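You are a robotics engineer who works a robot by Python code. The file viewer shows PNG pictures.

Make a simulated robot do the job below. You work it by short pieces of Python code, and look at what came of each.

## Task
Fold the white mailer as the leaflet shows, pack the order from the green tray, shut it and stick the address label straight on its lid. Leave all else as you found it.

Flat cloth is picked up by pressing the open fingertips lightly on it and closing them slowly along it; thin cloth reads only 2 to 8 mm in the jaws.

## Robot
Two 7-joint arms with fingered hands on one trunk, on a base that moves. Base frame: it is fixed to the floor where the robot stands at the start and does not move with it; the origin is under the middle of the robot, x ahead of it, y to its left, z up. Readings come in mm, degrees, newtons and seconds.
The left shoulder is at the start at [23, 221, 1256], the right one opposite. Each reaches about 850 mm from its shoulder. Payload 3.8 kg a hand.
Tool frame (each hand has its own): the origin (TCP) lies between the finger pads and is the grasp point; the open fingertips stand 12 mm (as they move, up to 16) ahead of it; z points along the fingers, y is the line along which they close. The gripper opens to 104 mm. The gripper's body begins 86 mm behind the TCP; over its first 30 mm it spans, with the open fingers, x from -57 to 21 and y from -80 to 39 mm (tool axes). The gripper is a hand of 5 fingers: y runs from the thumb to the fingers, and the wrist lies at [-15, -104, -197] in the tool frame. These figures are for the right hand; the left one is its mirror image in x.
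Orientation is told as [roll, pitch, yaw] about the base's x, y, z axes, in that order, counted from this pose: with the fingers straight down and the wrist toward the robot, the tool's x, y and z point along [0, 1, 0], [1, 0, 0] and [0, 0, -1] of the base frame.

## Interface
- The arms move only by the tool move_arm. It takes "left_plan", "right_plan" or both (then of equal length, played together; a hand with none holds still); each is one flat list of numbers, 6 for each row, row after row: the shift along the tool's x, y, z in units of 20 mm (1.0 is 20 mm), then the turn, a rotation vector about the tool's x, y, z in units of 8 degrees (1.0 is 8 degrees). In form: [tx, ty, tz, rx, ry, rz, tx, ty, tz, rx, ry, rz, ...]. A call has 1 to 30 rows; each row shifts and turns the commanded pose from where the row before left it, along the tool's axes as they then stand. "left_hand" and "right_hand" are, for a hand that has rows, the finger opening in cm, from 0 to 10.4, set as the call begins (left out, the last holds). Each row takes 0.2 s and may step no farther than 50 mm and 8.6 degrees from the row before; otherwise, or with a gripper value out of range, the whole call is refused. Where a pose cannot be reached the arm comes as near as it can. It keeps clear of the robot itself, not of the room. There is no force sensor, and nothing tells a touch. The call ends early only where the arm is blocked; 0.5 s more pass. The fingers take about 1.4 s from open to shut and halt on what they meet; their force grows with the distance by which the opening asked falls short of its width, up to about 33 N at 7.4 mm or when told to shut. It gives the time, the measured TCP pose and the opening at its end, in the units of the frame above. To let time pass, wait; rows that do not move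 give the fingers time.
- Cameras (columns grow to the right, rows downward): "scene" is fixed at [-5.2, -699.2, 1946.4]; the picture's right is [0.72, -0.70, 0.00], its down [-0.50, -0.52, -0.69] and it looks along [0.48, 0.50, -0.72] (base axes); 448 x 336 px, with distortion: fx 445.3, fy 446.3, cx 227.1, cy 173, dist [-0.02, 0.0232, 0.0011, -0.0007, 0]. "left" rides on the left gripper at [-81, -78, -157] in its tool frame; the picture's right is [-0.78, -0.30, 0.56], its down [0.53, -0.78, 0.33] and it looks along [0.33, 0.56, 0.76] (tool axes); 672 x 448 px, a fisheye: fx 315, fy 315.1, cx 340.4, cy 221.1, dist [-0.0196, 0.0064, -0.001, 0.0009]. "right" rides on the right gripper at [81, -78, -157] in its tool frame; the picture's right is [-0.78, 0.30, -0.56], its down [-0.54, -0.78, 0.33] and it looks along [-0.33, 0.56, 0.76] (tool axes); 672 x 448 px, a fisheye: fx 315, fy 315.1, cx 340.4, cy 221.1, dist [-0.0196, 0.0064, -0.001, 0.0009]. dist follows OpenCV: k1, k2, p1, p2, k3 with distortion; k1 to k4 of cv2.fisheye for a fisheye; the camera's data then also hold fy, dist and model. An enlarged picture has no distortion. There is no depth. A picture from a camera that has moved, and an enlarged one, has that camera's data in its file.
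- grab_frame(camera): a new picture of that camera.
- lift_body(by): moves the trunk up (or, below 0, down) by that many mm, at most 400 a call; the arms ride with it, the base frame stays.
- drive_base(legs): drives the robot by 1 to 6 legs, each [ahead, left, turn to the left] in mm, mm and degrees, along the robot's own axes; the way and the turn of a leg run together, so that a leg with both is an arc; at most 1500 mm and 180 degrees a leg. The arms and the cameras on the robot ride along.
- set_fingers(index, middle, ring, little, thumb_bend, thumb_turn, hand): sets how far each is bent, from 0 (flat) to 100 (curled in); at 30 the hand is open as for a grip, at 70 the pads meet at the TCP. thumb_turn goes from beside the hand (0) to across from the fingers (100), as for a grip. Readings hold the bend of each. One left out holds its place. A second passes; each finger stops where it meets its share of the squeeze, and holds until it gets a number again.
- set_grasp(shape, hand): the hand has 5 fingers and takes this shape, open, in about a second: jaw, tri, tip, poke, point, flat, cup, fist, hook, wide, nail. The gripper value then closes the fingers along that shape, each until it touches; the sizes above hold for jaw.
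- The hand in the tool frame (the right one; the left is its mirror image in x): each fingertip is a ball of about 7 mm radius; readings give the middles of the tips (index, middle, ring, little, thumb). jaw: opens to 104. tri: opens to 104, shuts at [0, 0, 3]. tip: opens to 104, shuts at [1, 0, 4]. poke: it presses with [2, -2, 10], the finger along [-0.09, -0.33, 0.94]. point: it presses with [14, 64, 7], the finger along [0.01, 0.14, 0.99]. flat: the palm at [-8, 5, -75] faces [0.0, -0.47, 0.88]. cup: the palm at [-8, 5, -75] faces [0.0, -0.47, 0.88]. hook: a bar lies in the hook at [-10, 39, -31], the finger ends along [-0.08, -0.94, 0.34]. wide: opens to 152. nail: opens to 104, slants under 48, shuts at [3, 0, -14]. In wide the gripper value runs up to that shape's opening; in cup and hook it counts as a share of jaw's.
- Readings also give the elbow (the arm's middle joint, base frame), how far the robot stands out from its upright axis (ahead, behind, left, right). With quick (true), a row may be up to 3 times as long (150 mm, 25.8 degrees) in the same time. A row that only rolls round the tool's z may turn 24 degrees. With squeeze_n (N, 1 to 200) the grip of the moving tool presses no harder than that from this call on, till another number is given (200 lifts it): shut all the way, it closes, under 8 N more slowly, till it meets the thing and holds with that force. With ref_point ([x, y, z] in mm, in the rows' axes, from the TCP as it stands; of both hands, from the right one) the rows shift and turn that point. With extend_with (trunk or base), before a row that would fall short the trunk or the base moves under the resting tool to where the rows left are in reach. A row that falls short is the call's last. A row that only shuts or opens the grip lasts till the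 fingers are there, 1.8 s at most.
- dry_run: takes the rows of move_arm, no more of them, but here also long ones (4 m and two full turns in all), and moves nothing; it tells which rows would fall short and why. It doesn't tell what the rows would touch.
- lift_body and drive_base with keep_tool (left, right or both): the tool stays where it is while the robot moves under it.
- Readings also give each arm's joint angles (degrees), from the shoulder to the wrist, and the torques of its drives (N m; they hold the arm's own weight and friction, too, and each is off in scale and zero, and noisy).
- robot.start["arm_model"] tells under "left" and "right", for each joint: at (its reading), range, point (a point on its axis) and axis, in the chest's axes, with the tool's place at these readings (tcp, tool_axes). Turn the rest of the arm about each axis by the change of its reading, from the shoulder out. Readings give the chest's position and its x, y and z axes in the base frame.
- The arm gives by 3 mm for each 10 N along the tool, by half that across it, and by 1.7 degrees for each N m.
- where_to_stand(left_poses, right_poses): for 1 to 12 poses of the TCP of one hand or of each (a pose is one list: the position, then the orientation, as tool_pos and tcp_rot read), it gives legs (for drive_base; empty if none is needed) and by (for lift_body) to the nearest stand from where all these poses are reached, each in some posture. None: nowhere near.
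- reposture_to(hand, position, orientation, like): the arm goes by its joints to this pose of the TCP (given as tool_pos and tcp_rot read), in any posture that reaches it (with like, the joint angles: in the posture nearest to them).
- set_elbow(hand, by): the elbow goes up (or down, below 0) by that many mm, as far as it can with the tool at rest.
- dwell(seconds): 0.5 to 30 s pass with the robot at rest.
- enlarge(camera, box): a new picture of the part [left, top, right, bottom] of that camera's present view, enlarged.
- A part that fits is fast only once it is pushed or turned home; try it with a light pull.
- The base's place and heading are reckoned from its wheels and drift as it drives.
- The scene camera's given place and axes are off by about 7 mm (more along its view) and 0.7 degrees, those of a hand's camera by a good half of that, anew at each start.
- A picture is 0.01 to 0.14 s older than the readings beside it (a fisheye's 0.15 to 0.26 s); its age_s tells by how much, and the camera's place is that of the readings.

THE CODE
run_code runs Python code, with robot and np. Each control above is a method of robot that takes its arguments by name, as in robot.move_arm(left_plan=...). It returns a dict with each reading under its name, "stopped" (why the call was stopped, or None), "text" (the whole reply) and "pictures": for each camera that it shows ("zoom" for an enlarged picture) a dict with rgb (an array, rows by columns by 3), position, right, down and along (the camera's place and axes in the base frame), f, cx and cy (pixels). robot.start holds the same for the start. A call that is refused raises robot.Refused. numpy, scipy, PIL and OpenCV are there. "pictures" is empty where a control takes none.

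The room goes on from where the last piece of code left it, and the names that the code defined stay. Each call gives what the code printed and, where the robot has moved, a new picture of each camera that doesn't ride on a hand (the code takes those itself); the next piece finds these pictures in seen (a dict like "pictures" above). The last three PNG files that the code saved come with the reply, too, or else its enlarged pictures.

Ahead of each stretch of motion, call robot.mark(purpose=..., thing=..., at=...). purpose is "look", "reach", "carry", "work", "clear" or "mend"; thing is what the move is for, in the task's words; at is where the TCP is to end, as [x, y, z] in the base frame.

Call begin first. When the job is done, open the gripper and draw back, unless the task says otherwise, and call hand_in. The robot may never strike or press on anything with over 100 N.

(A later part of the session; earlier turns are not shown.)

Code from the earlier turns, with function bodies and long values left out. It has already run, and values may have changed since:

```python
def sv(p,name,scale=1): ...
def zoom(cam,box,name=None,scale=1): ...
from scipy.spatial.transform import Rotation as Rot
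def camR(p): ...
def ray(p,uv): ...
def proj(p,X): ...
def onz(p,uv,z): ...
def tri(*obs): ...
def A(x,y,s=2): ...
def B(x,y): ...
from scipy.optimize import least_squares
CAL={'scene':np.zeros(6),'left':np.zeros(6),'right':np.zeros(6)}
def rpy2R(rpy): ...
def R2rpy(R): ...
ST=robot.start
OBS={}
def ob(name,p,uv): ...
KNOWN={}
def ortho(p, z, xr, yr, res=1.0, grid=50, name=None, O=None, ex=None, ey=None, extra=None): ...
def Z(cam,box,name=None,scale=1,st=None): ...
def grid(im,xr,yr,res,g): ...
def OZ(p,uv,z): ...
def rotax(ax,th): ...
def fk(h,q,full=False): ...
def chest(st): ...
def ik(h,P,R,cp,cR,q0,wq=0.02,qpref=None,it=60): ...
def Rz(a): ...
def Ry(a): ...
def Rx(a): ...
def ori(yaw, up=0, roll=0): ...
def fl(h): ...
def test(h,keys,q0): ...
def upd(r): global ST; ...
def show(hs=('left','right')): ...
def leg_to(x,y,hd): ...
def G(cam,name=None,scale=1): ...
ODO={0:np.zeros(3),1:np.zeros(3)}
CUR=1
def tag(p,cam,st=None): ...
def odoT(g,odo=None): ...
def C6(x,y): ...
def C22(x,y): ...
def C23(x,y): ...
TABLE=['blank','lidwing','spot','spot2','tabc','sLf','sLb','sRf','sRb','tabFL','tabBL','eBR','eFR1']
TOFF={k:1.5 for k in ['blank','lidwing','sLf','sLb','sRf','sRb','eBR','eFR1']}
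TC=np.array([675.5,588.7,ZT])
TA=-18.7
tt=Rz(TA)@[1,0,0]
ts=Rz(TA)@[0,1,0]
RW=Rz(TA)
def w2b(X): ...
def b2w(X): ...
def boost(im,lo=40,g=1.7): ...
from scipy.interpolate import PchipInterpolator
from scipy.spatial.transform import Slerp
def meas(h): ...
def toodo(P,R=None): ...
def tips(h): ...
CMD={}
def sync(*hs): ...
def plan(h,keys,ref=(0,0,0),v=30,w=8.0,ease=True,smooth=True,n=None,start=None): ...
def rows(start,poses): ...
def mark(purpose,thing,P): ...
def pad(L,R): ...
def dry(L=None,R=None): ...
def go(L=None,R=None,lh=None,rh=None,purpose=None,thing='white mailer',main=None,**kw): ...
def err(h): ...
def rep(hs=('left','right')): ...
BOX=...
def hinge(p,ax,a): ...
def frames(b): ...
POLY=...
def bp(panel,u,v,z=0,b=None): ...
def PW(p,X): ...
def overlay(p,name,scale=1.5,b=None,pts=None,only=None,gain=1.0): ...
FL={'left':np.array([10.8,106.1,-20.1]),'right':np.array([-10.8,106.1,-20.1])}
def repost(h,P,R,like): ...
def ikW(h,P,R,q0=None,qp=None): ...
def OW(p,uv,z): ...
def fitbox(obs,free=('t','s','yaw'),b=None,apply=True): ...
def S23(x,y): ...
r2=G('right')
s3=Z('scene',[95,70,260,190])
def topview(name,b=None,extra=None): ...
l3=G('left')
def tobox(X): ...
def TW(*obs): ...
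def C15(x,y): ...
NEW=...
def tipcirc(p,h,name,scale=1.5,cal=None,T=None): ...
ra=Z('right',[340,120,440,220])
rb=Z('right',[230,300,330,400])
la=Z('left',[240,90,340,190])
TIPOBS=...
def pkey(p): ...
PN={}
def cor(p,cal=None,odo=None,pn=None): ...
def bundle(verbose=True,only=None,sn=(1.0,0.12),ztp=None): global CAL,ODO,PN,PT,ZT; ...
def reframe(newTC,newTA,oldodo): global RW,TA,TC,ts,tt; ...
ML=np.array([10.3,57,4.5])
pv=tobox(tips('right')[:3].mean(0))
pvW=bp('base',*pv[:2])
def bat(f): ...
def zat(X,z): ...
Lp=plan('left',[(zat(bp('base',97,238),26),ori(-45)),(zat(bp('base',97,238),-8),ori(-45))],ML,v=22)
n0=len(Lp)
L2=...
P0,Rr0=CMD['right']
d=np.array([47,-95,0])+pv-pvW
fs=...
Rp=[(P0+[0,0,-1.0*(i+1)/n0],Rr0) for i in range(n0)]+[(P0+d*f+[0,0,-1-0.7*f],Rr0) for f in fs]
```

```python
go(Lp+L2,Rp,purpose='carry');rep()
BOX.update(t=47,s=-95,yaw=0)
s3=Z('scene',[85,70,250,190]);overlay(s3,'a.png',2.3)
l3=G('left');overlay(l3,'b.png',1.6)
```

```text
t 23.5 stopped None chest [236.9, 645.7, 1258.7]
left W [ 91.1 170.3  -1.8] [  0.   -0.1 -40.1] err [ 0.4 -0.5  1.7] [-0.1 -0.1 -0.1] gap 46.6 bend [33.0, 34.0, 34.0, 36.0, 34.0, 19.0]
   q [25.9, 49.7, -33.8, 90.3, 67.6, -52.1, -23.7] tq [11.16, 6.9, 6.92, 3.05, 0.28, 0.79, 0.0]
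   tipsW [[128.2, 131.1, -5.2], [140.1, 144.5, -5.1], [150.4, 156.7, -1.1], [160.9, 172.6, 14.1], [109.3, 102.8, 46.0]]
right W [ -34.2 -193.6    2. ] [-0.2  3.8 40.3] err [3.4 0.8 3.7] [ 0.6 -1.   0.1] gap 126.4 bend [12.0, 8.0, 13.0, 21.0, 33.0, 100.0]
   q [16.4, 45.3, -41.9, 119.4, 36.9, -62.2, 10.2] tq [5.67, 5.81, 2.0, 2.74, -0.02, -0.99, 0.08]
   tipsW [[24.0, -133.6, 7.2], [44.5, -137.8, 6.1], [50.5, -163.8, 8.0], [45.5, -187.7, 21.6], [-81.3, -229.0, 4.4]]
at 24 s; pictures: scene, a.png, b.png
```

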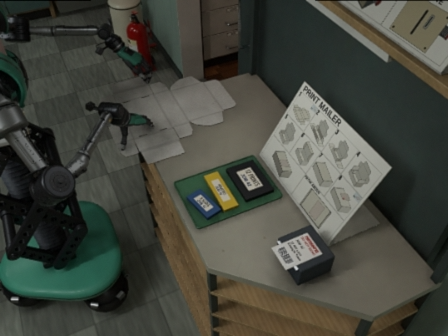

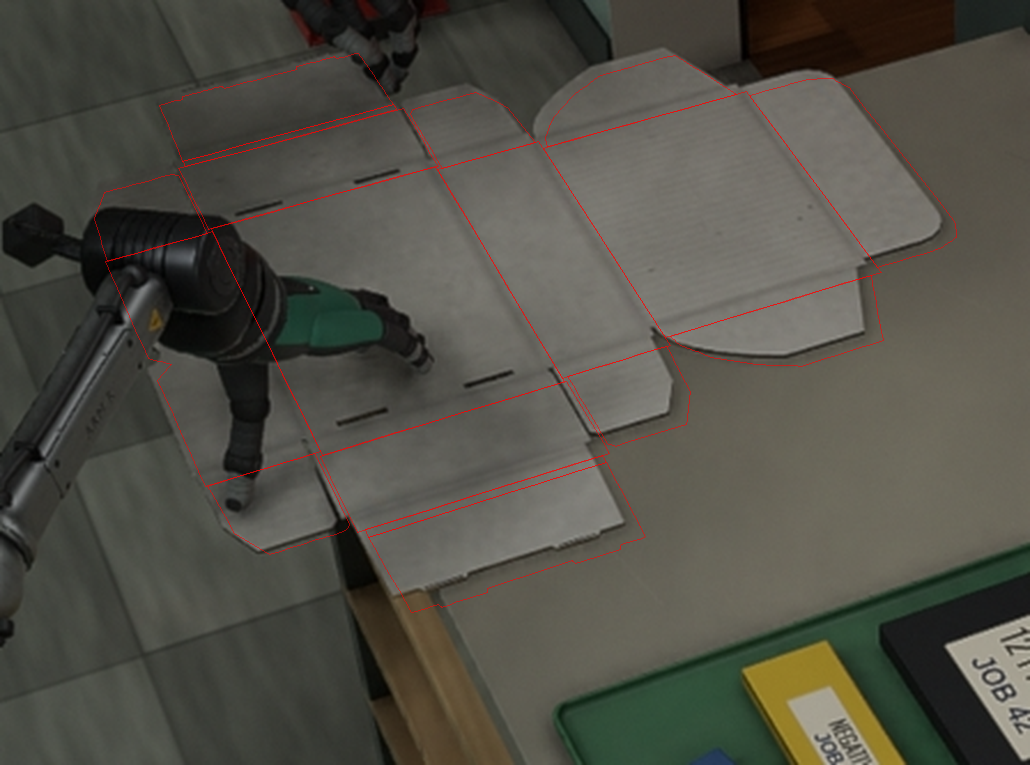

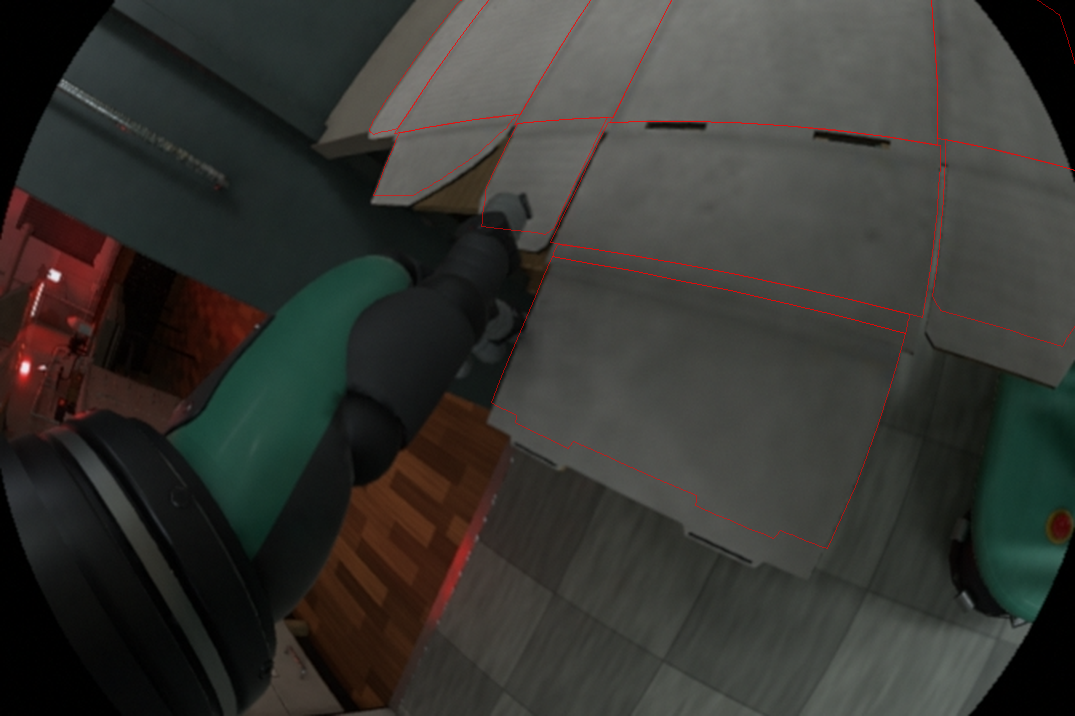

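```python
fitbox([(s3,S23(258,208),'base',-39.5,110.5),(s3,S23(377,176),'base',39.5,110.5),(s3,S23(362,416),'base',-39.5,-110.5),(s3,S23(488,379),'base',39.5,-110.5),(s3,S23(864,331),'wR',263,-166),(s3,S23(664,48),'wL',263,166),(s3,S23(625,521),'iR',-69.3,-262),(l3,C6(851,138),'base',-39.5,110.5),(l3,C6(676,125),'base',39.5,110.5)])
from matplotlib.path import Path as MPath
MCP=np.array([[7,22,-68],[-10.5,27,-68],[-27,23,-69],[-42,14,-72.]])
TIPT={0:[[11.1,95.6,-24.3],[-10.8,106.1,-20.1],[-32.2,98.1,-23.6],[-54.9,74,-34]],12:[[9.8,82,-10],[-10.4,88.5,-6.5],[-30.1,85,-11.5],[-52.5,67,-27]],30:[[6,58.5,3],[-11,59,4],[-28,59,0],[-43.5,57,-19]],70:[[6,7,4],[-11,7,4],[-27,8,0],[-42,10,-12]]}
def ftips(h,bend,thumb=(0,-59,2)):
    ks=sorted(TIPT);T=PchipInterpolator(ks,np.array([TIPT[k] for k in ks],float))(bend);T=np.vstack([T,thumb])
    return T*[-1,1,1] if h=='left' else T
def spheres(h,T):
    T=np.array(T,float)*([-1,1,1] if h=='left' else 1);S=[];N=[]
    def seg(a,b,ra,rb,n,name):
        for f in np.linspace(0,1,n): S.append(np.r_[np.array(a)*(1-f)+np.array(b)*f,ra*(1-f)+rb*f]);N.append(name)
    for i,nm in enumerate(('index','middle','ring','little')):
        d=T[i]-MCP[i];L=np.linalg.norm(d);L0=np.linalg.norm(np.array(TIPT[0][i])-MCP[i])
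        nrm=np.array([0,d[2],-d[1]]);nrm/=np.linalg.norm(nrm);k=MCP[i]+d*0.5+nrm*max(1.5,np.sqrt(max(0,L0*L0-L*L))/2*0.85)
        seg(MCP[i],k,10,9.5,7,nm);seg(k,T[i],9.5,7.3,9,nm)
        seg(MCP[i]+[0,-4,-8],[-15+(MCP[i][0]+17)*0.7,-40,-120],15,20,6,'palm')
    seg([-15,-55,-140],[-15,-104,-197],36,40,5,'wrist');seg([-50,-104,-197],[20,-104,-197],38,38,3,'wrist')
    cm=np.array([8,-42,-100.]);d=T[4]-cm;seg(cm,cm+d*0.5+[0,-6,0],20,13,6,'thumb');seg(cm+d*0.5+[0,-6,0],T[4],12,7.5,8,'thumb')
    seg([86,-86,-168],[86,-86,-168],28,28,1,'cam');seg([80,-88,-170],[20,-90,-180],8,8,5,'cam')
    S=np.array(S);S[:,0]*=-1 if h=='left' else 1
    return S,np.array(N)
def polydist(X,L):
    L=np.array(L,float);a=L;b=np.roll(L,-1,0);d=b-a
    t=np.clip(((X[:,None,:2]-a)*d).sum(2)/(d*d).sum(1),0,1);e=np.linalg.norm(X[:,None,:2]-(a+t[...,None]*d),axis=2).min(1)
    e[MPath(L).contains_points(X[:,:2])]=0
    return np.hypot(e,X[:,2])
def clear(h,pose,T,b=None,panels=None,table=True):
    S,N=spheres(h,T);X=pose[0]+S[:,:3]@pose[1].T;F=frames(b or BOX);o={}
    for k in (panels or POLY):
        Y=(X-F[k][:3,3])@F[k][:3,:3];d=polydist(Y,POLY[k])-S[:,3]-0.75;i=d.argmin();o[k]=(round(float(d[i]),1),str(N[i]),np.round(Y[i]).astype(int).tolist())
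    if table:
        d=np.linalg.norm(np.c_[np.maximum(-X[:,0],0),np.maximum(X[:,1],0),np.maximum(X[:,2],0)],axis=1)-S[:,3];i=d.argmin();o['table']=(round(float(d[i]),1),str(N[i]))
    return o
def push(h,poses,T,joint,panels,b=None,thr=5,show=True,step=0.5,lim=200):
    b=dict(b or BOX)
    for i,ps in enumerate(poses):
        if joint:
            while b[joint]<lim:
                o=clear(h,ps,T,b,panels,False)
                if min(v[0] for v in o.values())>=0: break
                b[joint]+=step
        if show:
            o=clear(h,ps,T,b);print(i,b[joint] if joint else '',{k:v for k,v in o.items() if v[0]<thr})
    return b
def BW(u,v,z): return zat(bp('base',u,v),z)
def bori(yaw,up=0,roll=0): return Rz(BOX['yaw'])@ori(yaw,up,roll)
TL=ftips('left',0)
def lidpt(th,r,v,off=8):
    a=np.radians(th);return BW(75+r*np.cos(a)+off*np.sin(a),v,1+r*np.sin(a)-off*np.cos(a))
hov=plan('left',[(BW(140,215,55),bori(-50)),(BW(200,212,38),bori(-62))],FL['left'],v=35)
sc=plan('left',[(BW(208,185,-22),bori(-62,-4)),(BW(216,150,-42),bori(-62,-8)),(BW(222,122,-38),bori(-62,-8))],FL['left'],v=30,start=hov[-1])
sc2=plan('left',[(lidpt(0,148,118,8),bori(-62,-8)),(lidpt(25,148,100,10),bori(-68,-8)),(lidpt(50,146,88,18),bori(-76,-4)),(lidpt(75,142,80,26),bori(-84,0)),(lidpt(100,138,78,30),bori(-90,0))],FL['left'],v=25,start=sc[-1])
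push('left',hov+sc+sc2,TL,'B',['B','lid','wL','eBL','tuck'])
dry(hov+sc+sc2)
for a in (100,110,120,125,130): print(a,{k:v for k,v in clear('right',meas('right'),ST['right_fingertips'],dict(BOX,B=a),['B','lid','tuck','wR','eBR'],False).items() if v[0]<30})
```

```text
{'t': 61.3, 's': -84.1, 'yaw': 8.4} res [ 2.   0.2 13.3 11.4 11.7  6.9 26.9  6.9  6.3]
Traceback (most recent call last):
  File "code32", line 3, in <module>
    from matplotlib.path import Path as MPath
ModuleNotFoundError: No module named 'matplotlib'
at 24 s; pictures: none, as the robot has not moved
```

```python
fitbox([(s3,S23(258,208),'base',-39.5,110.5),(s3,S23(377,176),'base',39.5,110.5),(s3,S23(362,416),'base',-39.5,-110.5),(s3,S23(488,379),'base',39.5,-110.5),(s3,S23(864,331),'wR',263,-166),(s3,S23(664,48),'wL',263,166),(s3,S23(625,521),'iR',69.3,-262),(l3,C6(851,138),'base',-39.5,110.5),(l3,C6(676,125),'base',39.5,110.5)])
MCP=np.array([[7,22,-68],[-10.5,27,-68],[-27,23,-69],[-42,14,-72.]])
TIPT={0:[[11.1,95.6,-24.3],[-10.8,106.1,-20.1],[-32.2,98.1,-23.6],[-54.9,74,-34]],12:[[9.8,82,-10],[-10.4,88.5,-6.5],[-30.1,85,-11.5],[-52.5,67,-27]],30:[[6,58.5,3],[-11,59,4],[-28,59,0],[-43.5,57,-19]],70:[[6,7,4],[-11,7,4],[-27,8,0],[-42,10,-12]]}
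def ftips(h,bend,thumb=(0,-59,2)):
    ks=sorted(TIPT);T=PchipInterpolator(ks,np.array([TIPT[k] for k in ks],float))(bend);T=np.vstack([T,thumb])
    return T*[-1,1,1] if h=='left' else T
def spheres(h,T):
    T=np.array(T,float)*([-1,1,1] if h=='left' else 1);S=[];N=[]
    def seg(a,b,ra,rb,n,name):
        for f in np.linspace(0,1,n): S.append(np.r_[np.array(a)*(1-f)+np.array(b)*f,ra*(1-f)+rb*f]);N.append(name)
    for i,nm in enumerate(('index','middle','ring','little')):
        d=T[i]-MCP[i];L=np.linalg.norm(d);L0=np.linalg.norm(np.array(TIPT[0][i])-MCP[i])
        nrm=np.array([0,d[2],-d[1]]);nrm/=np.linalg.norm(nrm);k=MCP[i]+d*0.5+nrm*max(1.5,np.sqrt(max(0,L0*L0-L*L))/2*0.85)
        seg(MCP[i],k,10,9.5,7,nm);seg(k,T[i],9.5,7.3,9,nm)
        seg(MCP[i]+[0,-4,-8],[-15+(MCP[i][0]+17)*0.7,-40,-120],15,20,6,'palm')
    seg([-15,-55,-140],[-15,-104,-197],36,40,5,'wrist');seg([-50,-104,-197],[20,-104,-197],38,38,3,'wrist')
    cm=np.array([8,-42,-100.]);d=T[4]-cm;seg(cm,cm+d*0.5+[0,-6,0],20,13,6,'thumb');seg(cm+d*0.5+[0,-6,0],T[4],12,7.5,8,'thumb')
    seg([86,-86,-168],[86,-86,-168],28,28,1,'cam');seg([80,-88,-170],[20,-90,-180],8,8,5,'cam')
    S=np.array(S);S[:,0]*=-1 if h=='left' else 1
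    return S,np.array(N)
def polydist(X,L):
    L=np.array(L,float);a=L;b=np.roll(L,-1,0);d=b-a
    t=np.clip(((X[:,None,:2]-a)*d).sum(2)/(d*d).sum(1),0,1);e=np.linalg.norm(X[:,None,:2]-(a+t[...,None]*d),axis=2).min(1)
    y=X[:,1:2];cr=((a[:,1]>y)!=(b[:,1]>y))&(X[:,0:1]<a[:,0]+(y-a[:,1])*d[:,0]/np.where(d[:,1]==0,1e-9,d[:,1]))
    e[cr.sum(1)%2==1]=0
    return np.hypot(e,X[:,2])
def clear(h,pose,T,b=None,panels=None,table=True):
    S,N=spheres(h,T);X=pose[0]+S[:,:3]@pose[1].T;F=frames(b or BOX);o={}
    for k in (panels or POLY):
        Y=(X-F[k][:3,3])@F[k][:3,:3];d=polydist(Y,POLY[k])-S[:,3]-0.75;i=d.argmin();o[k]=(round(float(d[i]),1),str(N[i]),np.round(Y[i]).astype(int).tolist())
    if table:
        d=np.linalg.norm(np.c_[np.maximum(-X[:,0],0),np.maximum(X[:,1],0),np.maximum(X[:,2],0)],axis=1)-S[:,3];i=d.argmin();o['table']=(round(float(d[i]),1),str(N[i]))
    return o
def subs(h,poses,k=4,start=None):
    P,R=start or CMD[h]
    for p,r in poses:
        sl=Slerp([0,1],Rot.from_matrix([R,r]))
        for j in range(1,k+1): yield (P+(p-P)*j/k,sl(j/k).as_matrix()),j==k
        P,R=p,r
def push(h,poses,T,joint,panels,b=None,thr=5,show=True,step=0.5,lim=200,start=None):
    b=dict(b or BOX);i=0
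    for ps,last in subs(h,poses,4,start):
        if joint:
            while b[joint]<lim:
                o=clear(h,ps,T,b,panels,False)
                if min(v[0] for v in o.values())>=0: break
                b[joint]+=step
        if show and last:
            o=clear(h,ps,T,b);print(i,b[joint] if joint else '',{k:v for k,v in o.items() if v[0]<thr});i+=1
    return b
def BW(u,v,z): return zat(bp('base',u,v),z)
def bori(yaw,up=0,roll=0): return Rz(BOX['yaw'])@ori(yaw,up,roll)
TL=ftips('left',0)
def lidpt(th,r,v,off=8):
    a=np.radians(th);return BW(75+r*np.cos(a)+off*np.sin(a),v,1+r*np.sin(a)-off*np.cos(a))
hov=plan('left',[(BW(140,215,55),bori(-50)),(BW(200,212,38),bori(-62))],FL['left'],v=35)
sc=plan('left',[(BW(208,185,-22),bori(-62,-4)),(BW(216,150,-42),bori(-62,-8)),(BW(222,122,-38),bori(-62,-8))],FL['left'],v=30,start=hov[-1])
sc2=plan('left',[(lidpt(0,148,118,8),bori(-62,-8)),(lidpt(25,148,100,10),bori(-68,-8)),(lidpt(50,146,88,18),bori(-76,-4)),(lidpt(75,142,80,26),bori(-84,0)),(lidpt(100,138,78,30),bori(-90,0))],FL['left'],v=25,start=sc[-1])
push('left',sc+sc2,TL,'B',['B','lid','wL','eBL','tuck'],start=hov[-1])
dry(hov+sc+sc2)
for a in (100,110,120,125,130): print(a,{k:v for k,v in clear('right',meas('right'),ST['right_fingertips'],dict(BOX,B=a),['B','lid','tuck','wR','eBR'],False).items() if v[0]<30})
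```

```text
{'t': 44.2, 's': -84.4, 'yaw': -0.6} res [0.7 0.7 1.1 1.  1.5 1.2 1.7 1.2 0.9]
0 0 {}
1 0 {}
2 0 {}
3 0 {}
4 0 {}
5 0 {}
6 3.0 {'wL': (0.0, 'middle', [199, 164, -10])}
7 16.0 {'wL': (0.3, 'index', [181, 158, -9])}
8 29.5 {'wL': (0.1, 'index', [186, 159, -9])}
9 42.5 {'wL': (0.7, 'index', [194, 166, -9])}
10 56.5 {'wL': (0.6, 'palm', [214, 179, -10])}
11 65.0 {'wL': (0.9, 'palm', [228, 176, -14])}
12 71.5 {'wL': (-0.0, 'palm', [241, 172, -14])}
13 78.0 {'wL': (1.2, 'palm', [253, 169, -17])}
14 83.5 {'wL': (0.8, 'palm', [263, 166, -17])}
15 89.0 {'wL': (0.2, 'palm', [267, 166, -16])}
16 94.5 {'lid': (-0.0, 'index', [219, 88, -8]), 'wL': (0.4, 'palm', [271, 166, -14])}
17 100.0 {'lid': (1.1, 'index', [221, 88, -9]), 'wL': (3.0, 'index', [232, 107, -12])}
dry 23 rows: left hand would fall short: row 8, 9 (row 8: the arm is stretched; short by 31.0 mm and 2.0 degrees; another posture of the arm reaches the last pose; with extend_with the robot looks for a place from which the rows are in reach)
left fingertips at the last pose, as now bent (base frame): [[796.0, 594.0, 969.0], [812.0, 590.0, 969.0], [828.0, 585.0, 973.0], [847.0, 580.0, 989.0], [763.0, 604.0, 1020.0]]
100 {}
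110 {}
120 {}
125 {}
130 {'B': (29.3, 'little', [158, -109, 36]), 'lid': (23.1, 'little', [171, -112, 33]), 'tuck': (29.1, 'wrist', [299, -151, 43]), 'wR': (15.5, 'wrist', [299, -151, 43])}
at 24 s; pictures: scene
```

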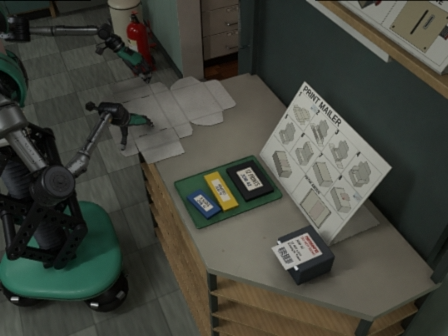

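```python
hov=plan('left',[(BW(135,218,50),bori(-46)),(BW(175,212,40),bori(-54))],FL['left'],v=35)
sc=plan('left',[(BW(186,190,-18),bori(-54,0)),(BW(200,160,-43),bori(-54,-2)),(BW(212,128,-42),bori(-54,-2))],FL['left'],v=30,start=hov[-1])
sc2=plan('left',[(lidpt(0,140,120,14),bori(-55,-3)),(lidpt(25,140,104,16),bori(-60,-6)),(lidpt(50,138,92,24),bori(-68,-6)),(lidpt(75,136,82,30),bori(-80,-4)),(lidpt(100,134,78,30),bori(-90,0))],FL['left'],v=25,start=sc[-1])
push('left',sc+sc2,TL,'B',['B','lid','wL','eBL','tuck'],start=hov[-1],thr=12)
dry(hov+sc+sc2)
```

```text
0 0 {}
1 0 {}
2 0 {}
3 0 {}
4 0 {'eBL': (10.3, 'palm', [140, 205, 9])}
5 0 {'wL': (8.9, 'middle', [185, 165, -16]), 'eBL': (5.7, 'palm', [145, 190, 10])}
6 2.0 {'wL': (0.4, 'middle', [186, 162, -7]), 'eBL': (11.5, 'index', [156, 173, 5])}
7 16.0 {'wL': (0.8, 'index', [172, 147, -11])}
8 31.0 {'wL': (0.4, 'index', [174, 154, -8])}
9 45.0 {'wL': (0.3, 'index', [182, 161, -7])}
10 61.5 {'wL': (0.0, 'palm', [201, 175, -11])}
11 69.5 {'wL': (0.0, 'palm', [214, 173, -14])}
12 75.5 {'wL': (0.5, 'palm', [227, 172, -15])}
13 80.5 {'wL': (0.8, 'palm', [240, 170, -16])}
14 85.0 {'wL': (0.2, 'palm', [250, 169, -16])}
15 90.5 {'lid': (10.5, 'index', [221, 107, -20]), 'wL': (1.0, 'palm', [258, 168, -17])}
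16 95.5 {'lid': (2.3, 'index', [215, 88, -10]), 'wL': (0.8, 'palm', [265, 167, -16])}
17 100.0 {'lid': (1.1, 'index', [217, 88, -9]), 'wL': (3.0, 'index', [228, 107, -12])}
dry 22 rows: every row is in reach
left fingertips at the last pose, as now bent (base frame): [[796.0, 594.0, 965.0], [813.0, 590.0, 965.0], [829.0, 584.0, 969.0], [848.0, 580.0, 985.0], [764.0, 604.0, 1016.0]]
at 24 s; pictures: scene
```

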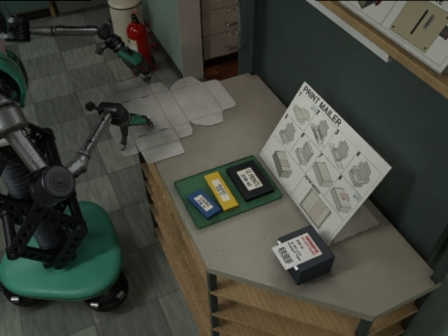

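```python
go(L=hov,purpose='reach')
upd(robot.set_fingers(index=0,middle=0,ring=0,little=0,thumb_bend=30,thumb_turn=97,hand='left'))
go(L=sc,purpose='reach');rep(['left']);print(ST['left_fingertips'])
l3=G('left');overlay(l3,'a.png',1.6,pts=tips('left'))
s3=Z('scene',[85,40,250,160]);overlay(s3,'b.png',2.3)
```

```text
t 27.9 stopped None chest [237.0, 644.9, 1258.5]
left W [188.2 122.9 -66.4] [  0.1  -2.1 -54.9] err [ 0.3  2.  -0.6] [-0.  -0.1 -0.2] gap 143.3 bend [0.0, 0.0, 0.0, 0.0, 31.0, 97.0]
   q [48.8, 20.9, -36.8, 37.8, 77.3, -54.8, -67.1] tq [16.42, 2.79, 3.2, 4.25, 0.54, 0.63, -0.01]
   tipsW [[233.0, 38.0, -38.3], [257.8, 43.3, -42.2], [271.1, 63.1, -38.7], [276.0, 93.1, -26.7], [149.6, 168.7, -70.9]]
[[-12.1, 96.2, -24.6], [11.2, 106.0, -20.3], [33.4, 97.6, -24.1], [54.8, 76.3, -36.8], [-5.1, -59.8, 2.3]]
at 28 s; pictures: scene, a.png, b.png
```

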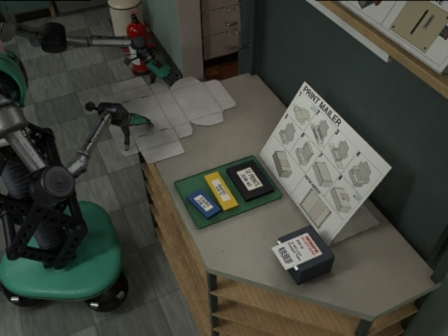

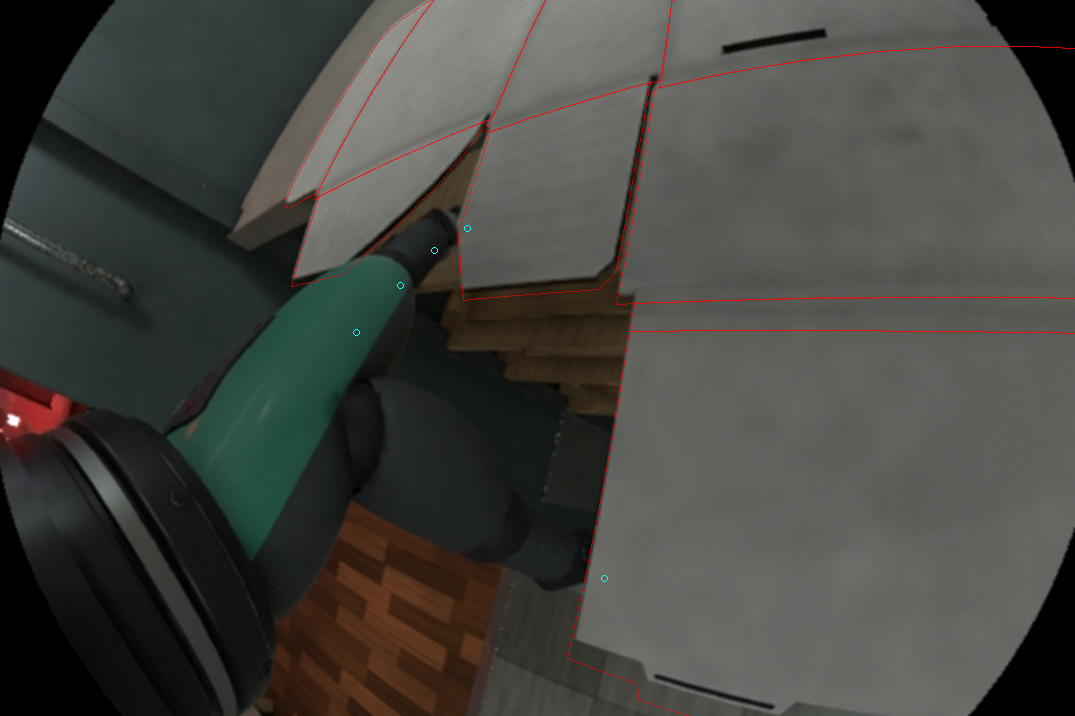

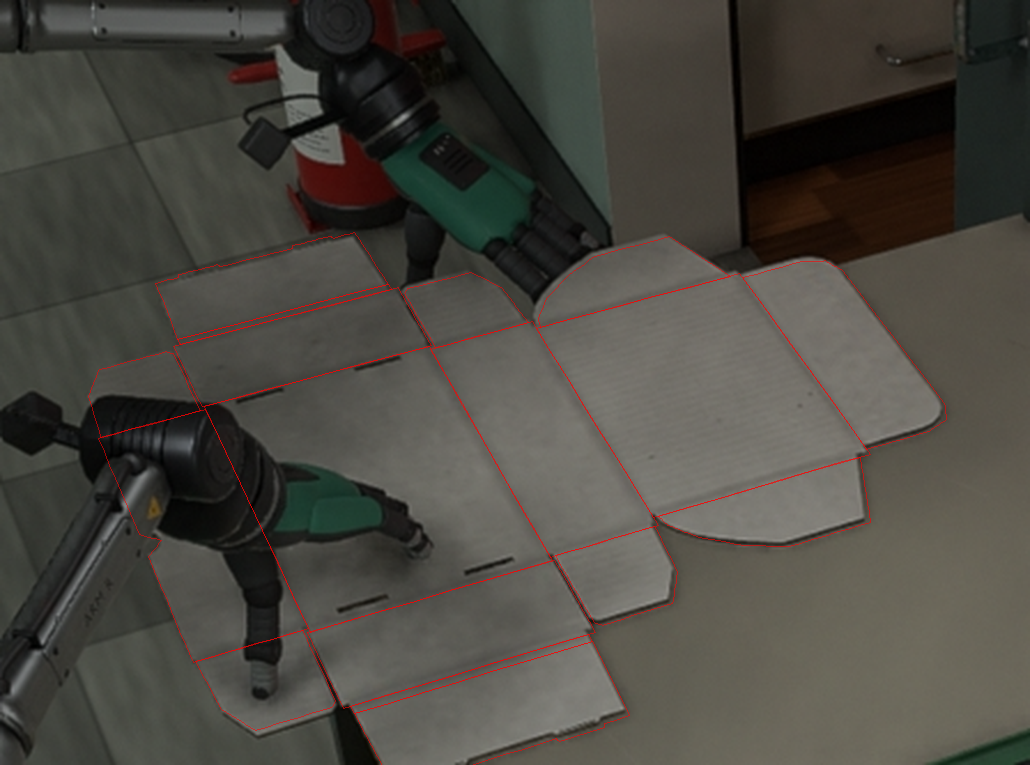

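```python
go(L=sc2[:5],purpose='work');rep()
BOX['B']=61
s3=Z('scene',[85,20,250,160]);overlay(s3,'a.png',2.3)
r2=G('right');overlay(r2,'b.png',1.6)
l3=G('left');overlay(l3,'c.png',1.6)
```

```text
t 29.4 stopped None chest [236.0, 645.9, 1257.9]
left W [189.9 102.4  29.4] [  0.   -5.6 -62.4] err [-2.5  1.6  0.3] [0.4 0.2 0.7] gap 145.7 bend [0.0, 0.0, 0.0, 0.0, 32.0, 100.0]
   q [50.8, 27.3, -37.6, 53.5, 80.9, -64.6, -61.8] tq [18.2, -1.94, 4.95, 7.17, 2.26, 0.08, 0.0]
   tipsW [[222.2, 13.0, 64.6], [247.7, 15.7, 58.7], [263.4, 33.9, 62.9], [272.5, 63.0, 73.9], [156.4, 153.7, 22.8]]
right W [ -32.  -195.6    6.4] [-0.6  1.9 39.2] err [ 5.7 -1.1  8.1] [ 1.5 -2.8 -1. ] gap 129.6 bend [10.0, 7.0, 12.0, 21.0, 11.0, 100.0]
   q [15.1, 46.4, -40.9, 120.7, 35.6, -60.5, 11.4] tq [3.15, 1.68, -2.63, 2.87, 1.05, -0.63, -0.16]
   tipsW [[25.9, -134.0, 14.2], [49.3, -141.8, 15.0], [51.3, -165.7, 16.1], [47.3, -191.5, 28.5], [-62.6, -247.4, 11.8]]
at 30 s; pictures: scene, a.png, b.png, c.png
```

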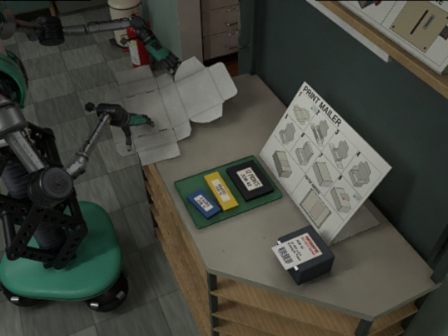

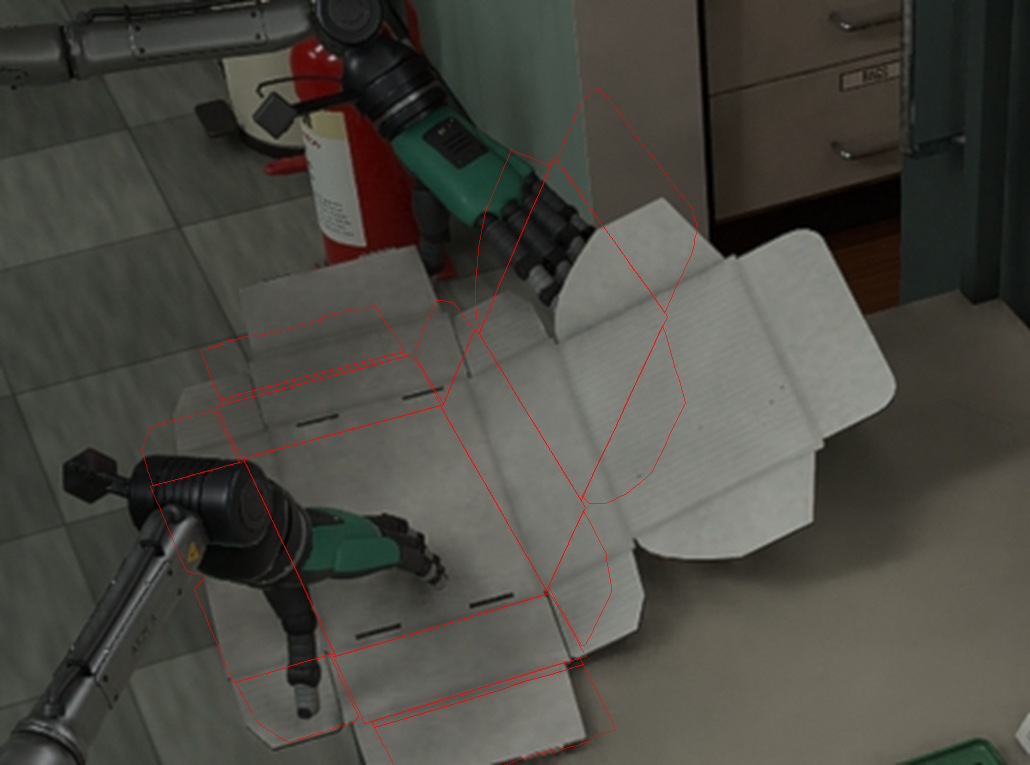

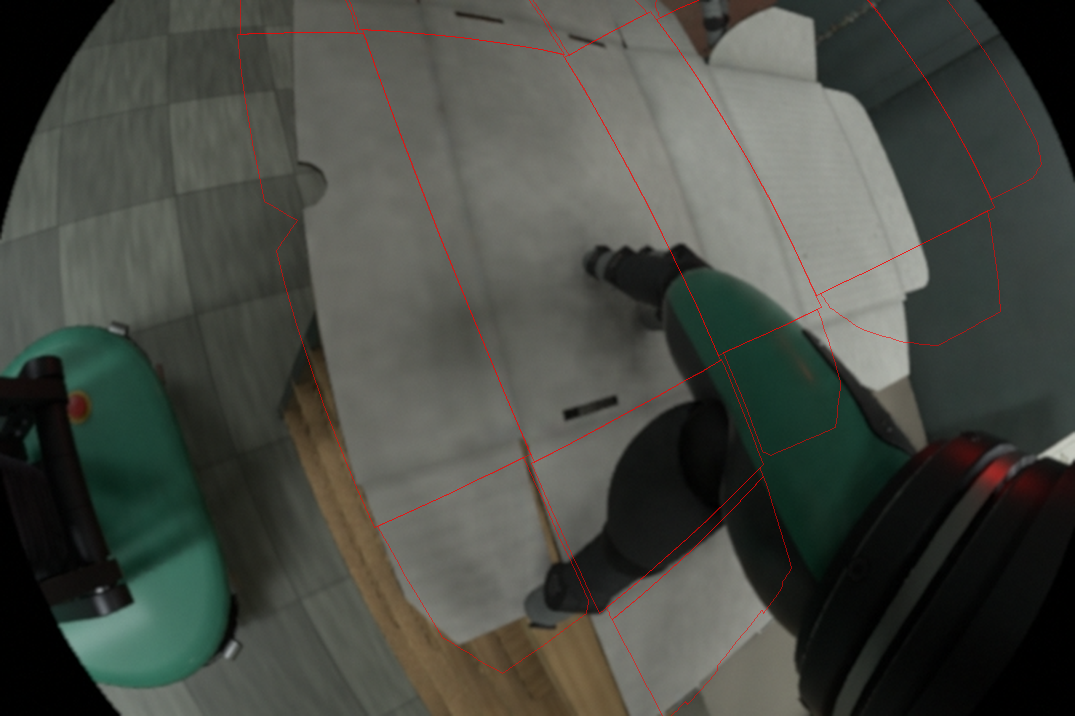

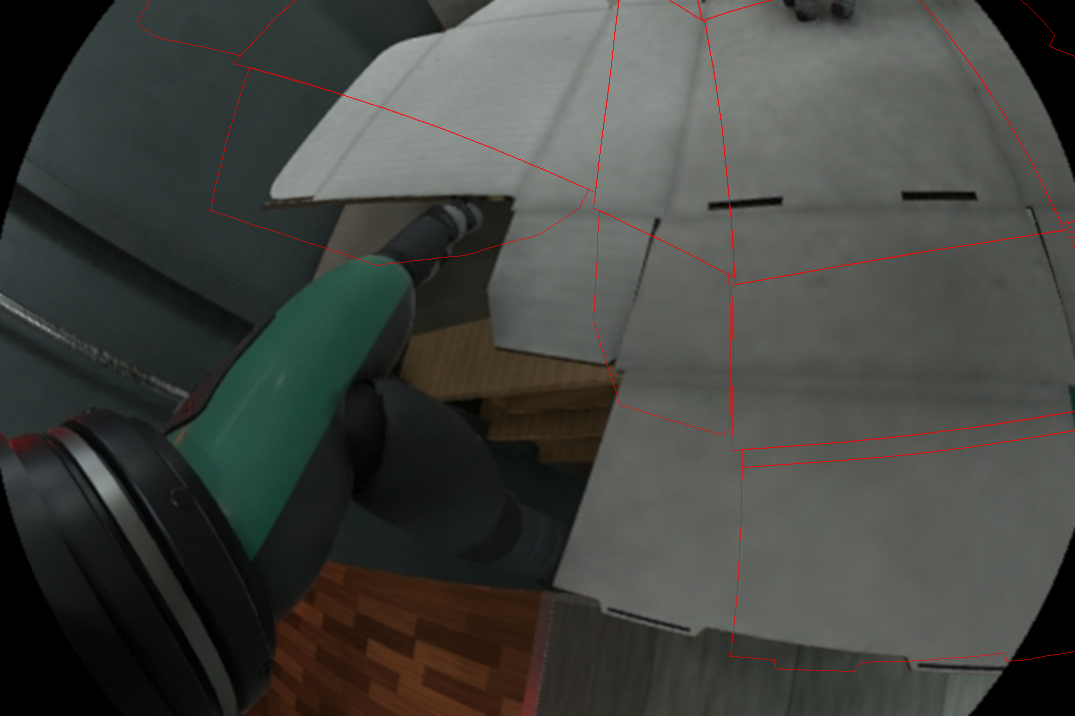

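```python
_frames=frames
BOX.update(z=0.,roll=0.,pitch=0.)
def frames(b):
    F=_frames(dict(b,t=0,s=0,yaw=0));M=np.eye(4);M[:3,:3]=Rz(b['yaw'])@Ry(b.get('pitch',0))@Rx(b.get('roll',0));M[:3,3]=[b['t'],b['s'],b.get('z',0)]
    return {k:M@v for k,v in F.items()}
BOX['B']=15
fitbox([(s3,S23(318,420),'base',-39.5,110.5),(s3,S23(423,393),'base',39.5,110.5),(s3,S23(378,631),'base',-39.5,-110.5),(s3,S23(491,600),'base',39.5,-110.5),(s3,S23(813,521),'wR',263,-166),(s3,S23(662,198),'wL',263,166),(s3,S23(585,739),'iR',69.3,-262),
 (s3,S23(822,446),'lid',290,-106),(s3,S23(737,256),'lid',290,106),(s3,S23(634,540),'lid',146,-106),(s3,S23(557,342),'lid',146,106),(s3,S23(240,290),'iL',-69.3,262),(s3,S23(415,247),'iL',69.3,262),(s3,S23(511,292),'eBL',126.5,184),
 (l3,C6(939,195),'base',-39.5,110.5),(l3,C6(745,203),'base',39.5,110.5),(l3,C6(554,585),'iL',69.3,262),(l3,C6(496,347),'eBL',126.5,184),(l3,C6(264,205),'wL',263,166),(r2,C6(591,408),'base',-39.5,-110.5),(r2,C6(479,17),'base',-39.5,110.5),(r2,C6(775,9),'wL',209,166),(r2,C6(815,18),'wL',263,166)],
 free=('t','s','z','yaw','pitch','roll','B','lid','wL','oR','oL'))
overlay(s3,'a.png',2.3)
print({k:v for k,v in clear('left',meas('left'),ST['left_fingertips']).items() if v[0]<15})
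print({k:v for k,v in clear('right',meas('right'),ST['right_fingertips']).items() if v[0]<15})
def wrench(h,dt):
    cp,cR=chest(ST);p,r,pts,axs=fk(h,ST[h+'_joint angles'],True);T=np.array(ST[h+'_fingertips'])[:3].mean(0);p=p+r@T
    J=np.cross(axs,p-pts)/1000;f=np.linalg.lstsq(J,np.array(dt),rcond=None)[0];return RW.T@cR@f
print(wrench('left',np.array(ST['left_joint torques'])-[16.4,3.6,4.3,4,0.6,0.6,0]),wrench('right',np.array(ST['right_joint torques'])-[10,6,4.5,3.5,-0.2,0.4,0.1]))
```

```text
{'t': 52.2, 's': -90.2, 'z': 17.5, 'yaw': -8.3, 'pitch': -2.2, 'roll': 3.6, 'B': 19.4, 'lid': -2.3, 'wL': 48.4, 'oR': 3.7, 'oL': 6.4} res [0.3 0.8 1.2 0.6 0.  1.8 0.8 0.4 0.8 0.8 0.9 1.1 2.1 0.8 1.2 1.1 2.4 0.5 3.1 4.1 1.8 1.9 2.6]
{'B': (14.2, 'index', [161, 129, 4]), 'wL': (6.2, 'index', [161, 124, -14]), 'eBL': (10.9, 'index', [158, 137, 9]), 'iL': (-9.5, 'thumb', [68, 259, -1])}
{'base': (-7.6, 'middle', [4, -52, 0]), 'eFR': (-0.6, 'thumb', [-91, -172, 8]), 'oR': (7.0, 'thumb', [-91, -172, 4]), 'table': (6.9, 'index')}
[-1.1 -6.9  3.6] [ -0.4  12.3 -13.6]
at 30 s; pictures: a.png
```

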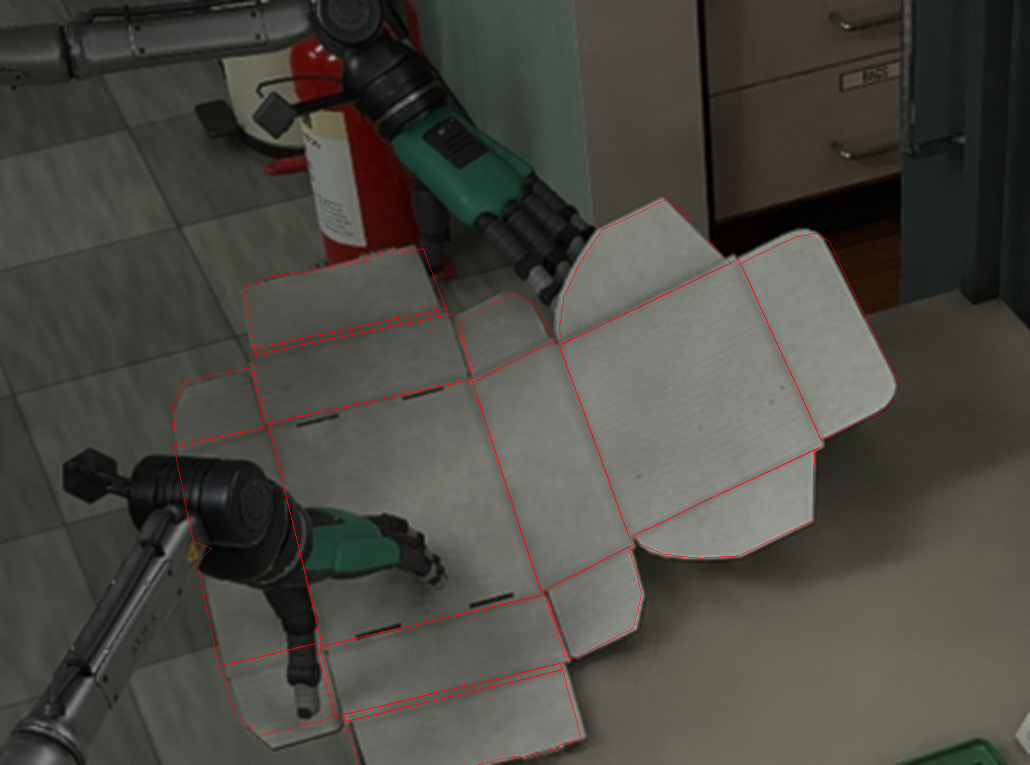

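```python
Lp=plan('left',[((260,18,36),ori(-63,-4)),((266,8,19),ori(-63,-3))],FL['left'],v=14)
dry(Lp);go(L=Lp,purpose='mend');rep()
BOX.update(z=0,pitch=0,roll=0,oR=0,oL=0,B=8,lid=0,wL=35)
s3=Z('scene',[85,50,250,173]);overlay(s3,'a.png',2.3)
r2=G('right');overlay(r2,'b.png',1.6)
l3=G('left');overlay(l3,'c.png',1.6)
```

```text
dry 5 rows: every row is in reach
left fingertips at the last pose, as now bent (base frame): [[906.0, 515.0, 877.0], [933.0, 511.0, 869.0], [953.0, 523.0, 873.0], [972.0, 547.0, 885.0], [889.0, 675.0, 841.0]]
t 31.2 stopped None chest [236.3, 646.8, 1257.7]
left W [209.2  96.5  -5.4] [ -0.2  -2.9 -62.8] err [ 0.5 -0.1  1.2] [-0.   0.2  0.2] gap 142.6 bend [1.0, 0.0, 0.0, 0.0, 31.0, 97.0]
   q [57.5, 18.2, -39.0, 33.5, 79.6, -62.9, -71.0] tq [18.83, -0.58, 3.57, 5.05, 1.21, 0.03, -0.1]
   tipsW [[242.2, 8.2, 23.5], [267.2, 3.5, 26.0], [283.1, 26.3, 23.5], [290.7, 55.2, 35.4], [177.4, 147.2, -10.3]]
right W [ -32.8 -194.2    3. ] [-0.3  3.2 39.8] err [4.9 0.3 4.7] [ 0.9 -1.6 -0.4] gap 128.3 bend [12.0, 8.0, 14.0, 21.0, 33.0, 100.0]
   q [16.0, 45.7, -41.5, 120.0, 36.3, -61.8, 10.7] tq [4.87, 4.14, 0.03, 3.33, 0.38, -0.72, -0.05]
   tipsW [[26.3, -135.0, 9.0], [46.9, -141.4, 6.1], [50.1, -164.0, 7.2], [46.9, -189.0, 23.4], [-63.2, -246.9, 8.0]]
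at 31 s; pictures: scene, a.png, b.png, c.png
```

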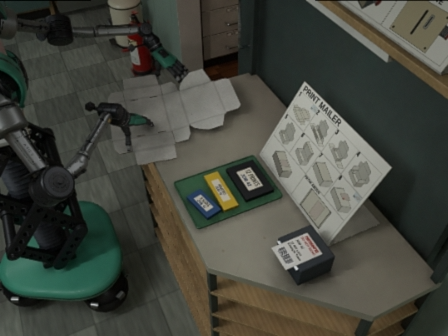

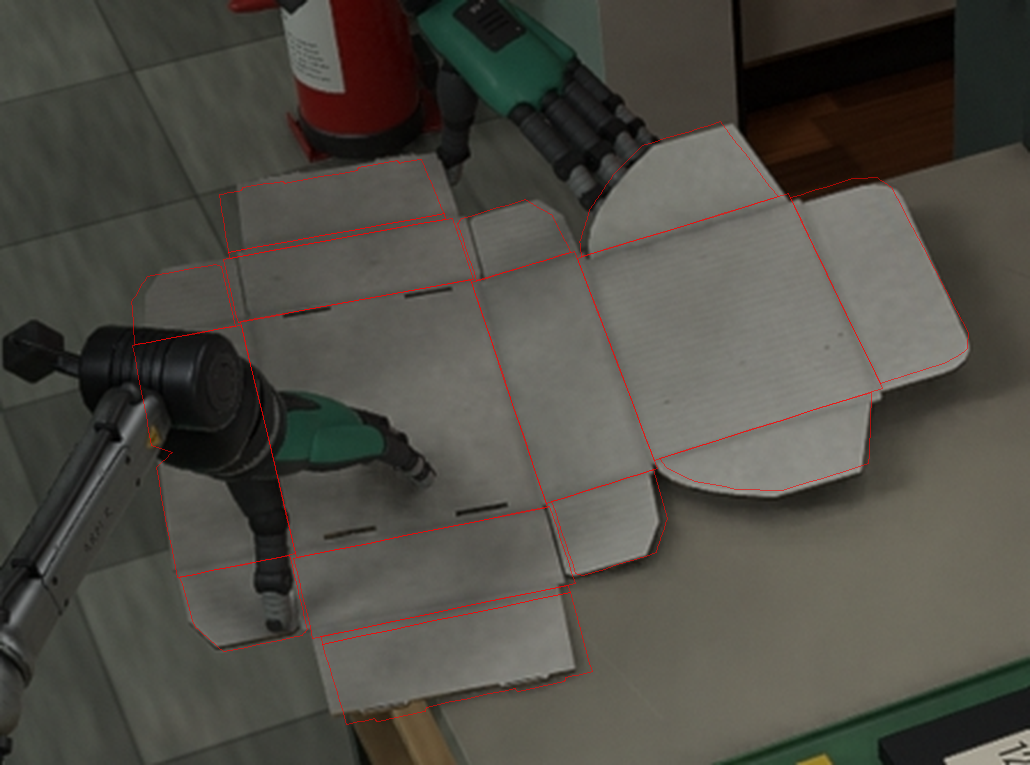

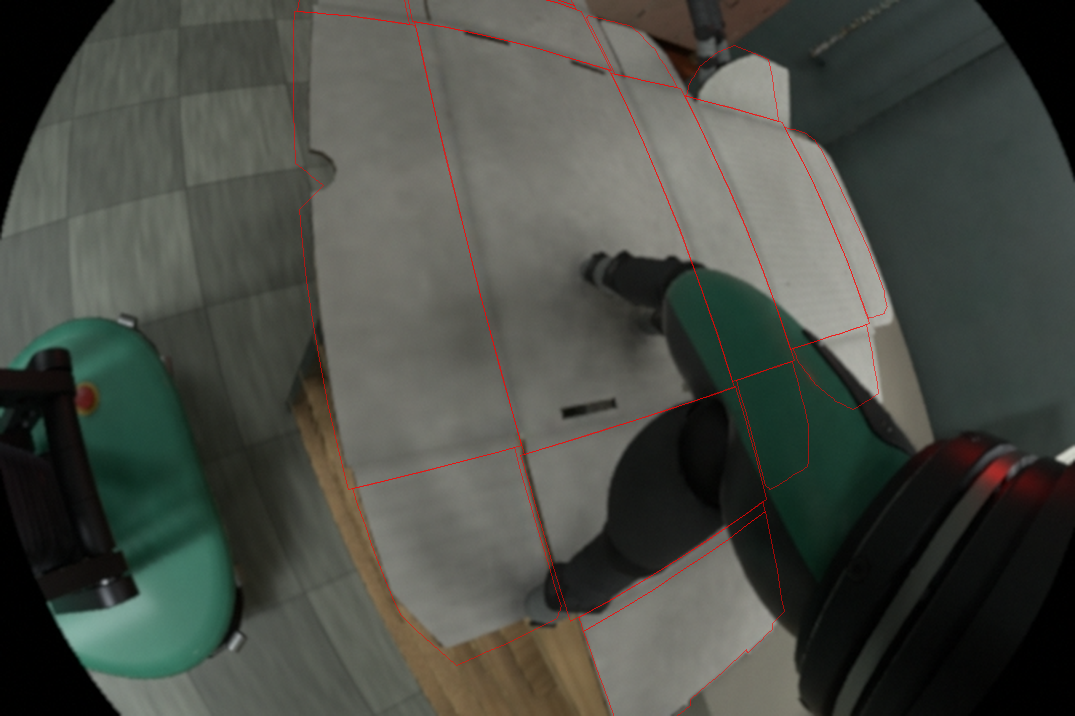

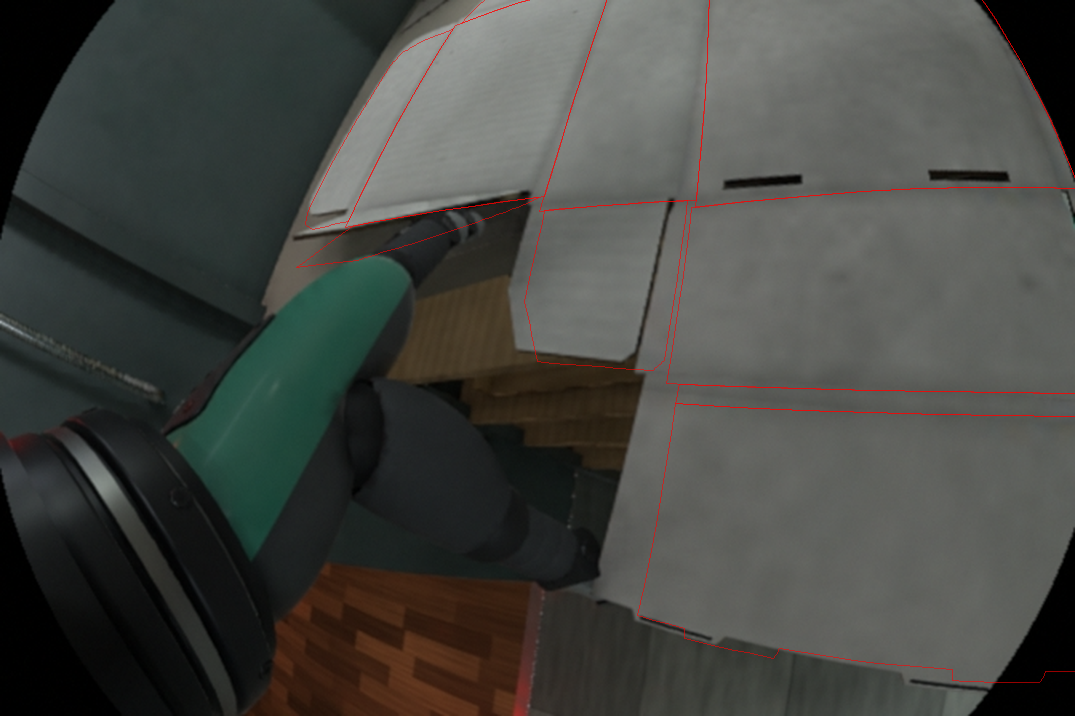

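```python
fitbox([(s3,S23(307,312),'base',-39.5,110.5),(s3,S23(428,292),'base',39.5,110.5),(s3,S23(350,532),'base',-39.5,-110.5),(s3,S23(482,509),'base',39.5,-110.5),(s3,S23(866,465),'wR',263,-166),(s3,S23(733,123),'wL',263,166),(s3,S23(575,669),'iR',69.3,-262),(s3,S23(331,713),'iR',-69.3,-262),
 (s3,S23(881,397),'lid',290,-106),(s3,S23(796,197),'lid',290,106),(s3,S23(655,464),'lid',146,-106),(s3,S23(587,256),'lid',146,106),(s3,S23(237,187),'iL',-69.3,262),(s3,S23(436,153),'iL',69.3,262),(s3,S23(541,199),'eBL',126.5,184),
 (l3,C6(968,176),'base',-39.5,110.5),(l3,C6(763,182),'base',39.5,110.5),(l3,C6(597,600),'iL',69.3,262),(l3,C6(516,348),'eBL',126.5,184),(l3,C6(294,237),'wL',263,166),(r2,C6(589,408),'base',-39.5,-110.5),(r2,C6(487,38),'base',-39.5,110.5),(r2,C6(751,54),'wL',209,166),(r2,C6(790,68),'wL',263,166)],
 free=('t','s','z','yaw','pitch','roll','B','lid','wL'))
print({k:v for k,v in clear('left',meas('left'),ST['left_fingertips']).items() if v[0]<15})
print({k:v for k,v in clear('right',meas('right'),ST['right_fingertips']).items() if v[0]<15})
print(tobox(tips('left')),tobox(tips('right')))
print(wrench('left',np.array(ST['left_joint torques'])-[17.5,2.3,3.2,4.2,0.55,0.6,0]),wrench('right',np.array(ST['right_joint torques'])-[10,6,4.5,3.5,-0.2,0.4,0.1]))
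topview('a.png')
lz=Z('left',[180,60,380,220],'b.png',1.5)
```

```text
{'t': 55.7, 's': -89.2, 'z': 2.8, 'yaw': -10.9, 'pitch': 0.1, 'roll': -0.6, 'B': 7.5, 'lid': 1.0, 'wL': 44.0} res [0.4 0.7 0.4 0.3 1.  1.2 0.4 0.5 0.9 1.8 0.6 1.2 0.8 1.7 0.5 1.8 0.3 1.3 1.6 3.  0.9 1.5 1.  2.1]
{'wL': (2.4, 'index', [165, 135, -11]), 'iL': (-3.5, 'thumb', [75, 255, 3])}
{'base': (-6.3, 'middle', [1, -53, 2]), 'eFR': (-5.8, 'thumb', [-87, -177, 2]), 'oR': (2.6, 'thumb', [-87, -177, 2]), 'pR': (10.4, 'thumb', [-87, -177, 2]), 'iR': (14.7, 'thumb', [-87, -177, 2]), 'table': (-1.2, 'middle')}
[[164.9 130.7  23.5]
 [190.3 130.9  26. ]
 [201.6 156.2  23.5]
 [203.6 186.1  35.4]
 [ 75.  255.1 -10.3]] [[ -20.2  -50.5    9. ]
 [   1.2  -53.     6.1]
 [   8.6  -74.5    7.2]
 [  10.1  -99.7   23.4]
 [ -87.  -177.3    8. ]]
[-0.5 -3.2  1.8] [-3.7  4.9 -6.9]
at 31 s; pictures: a.png, b.png
```

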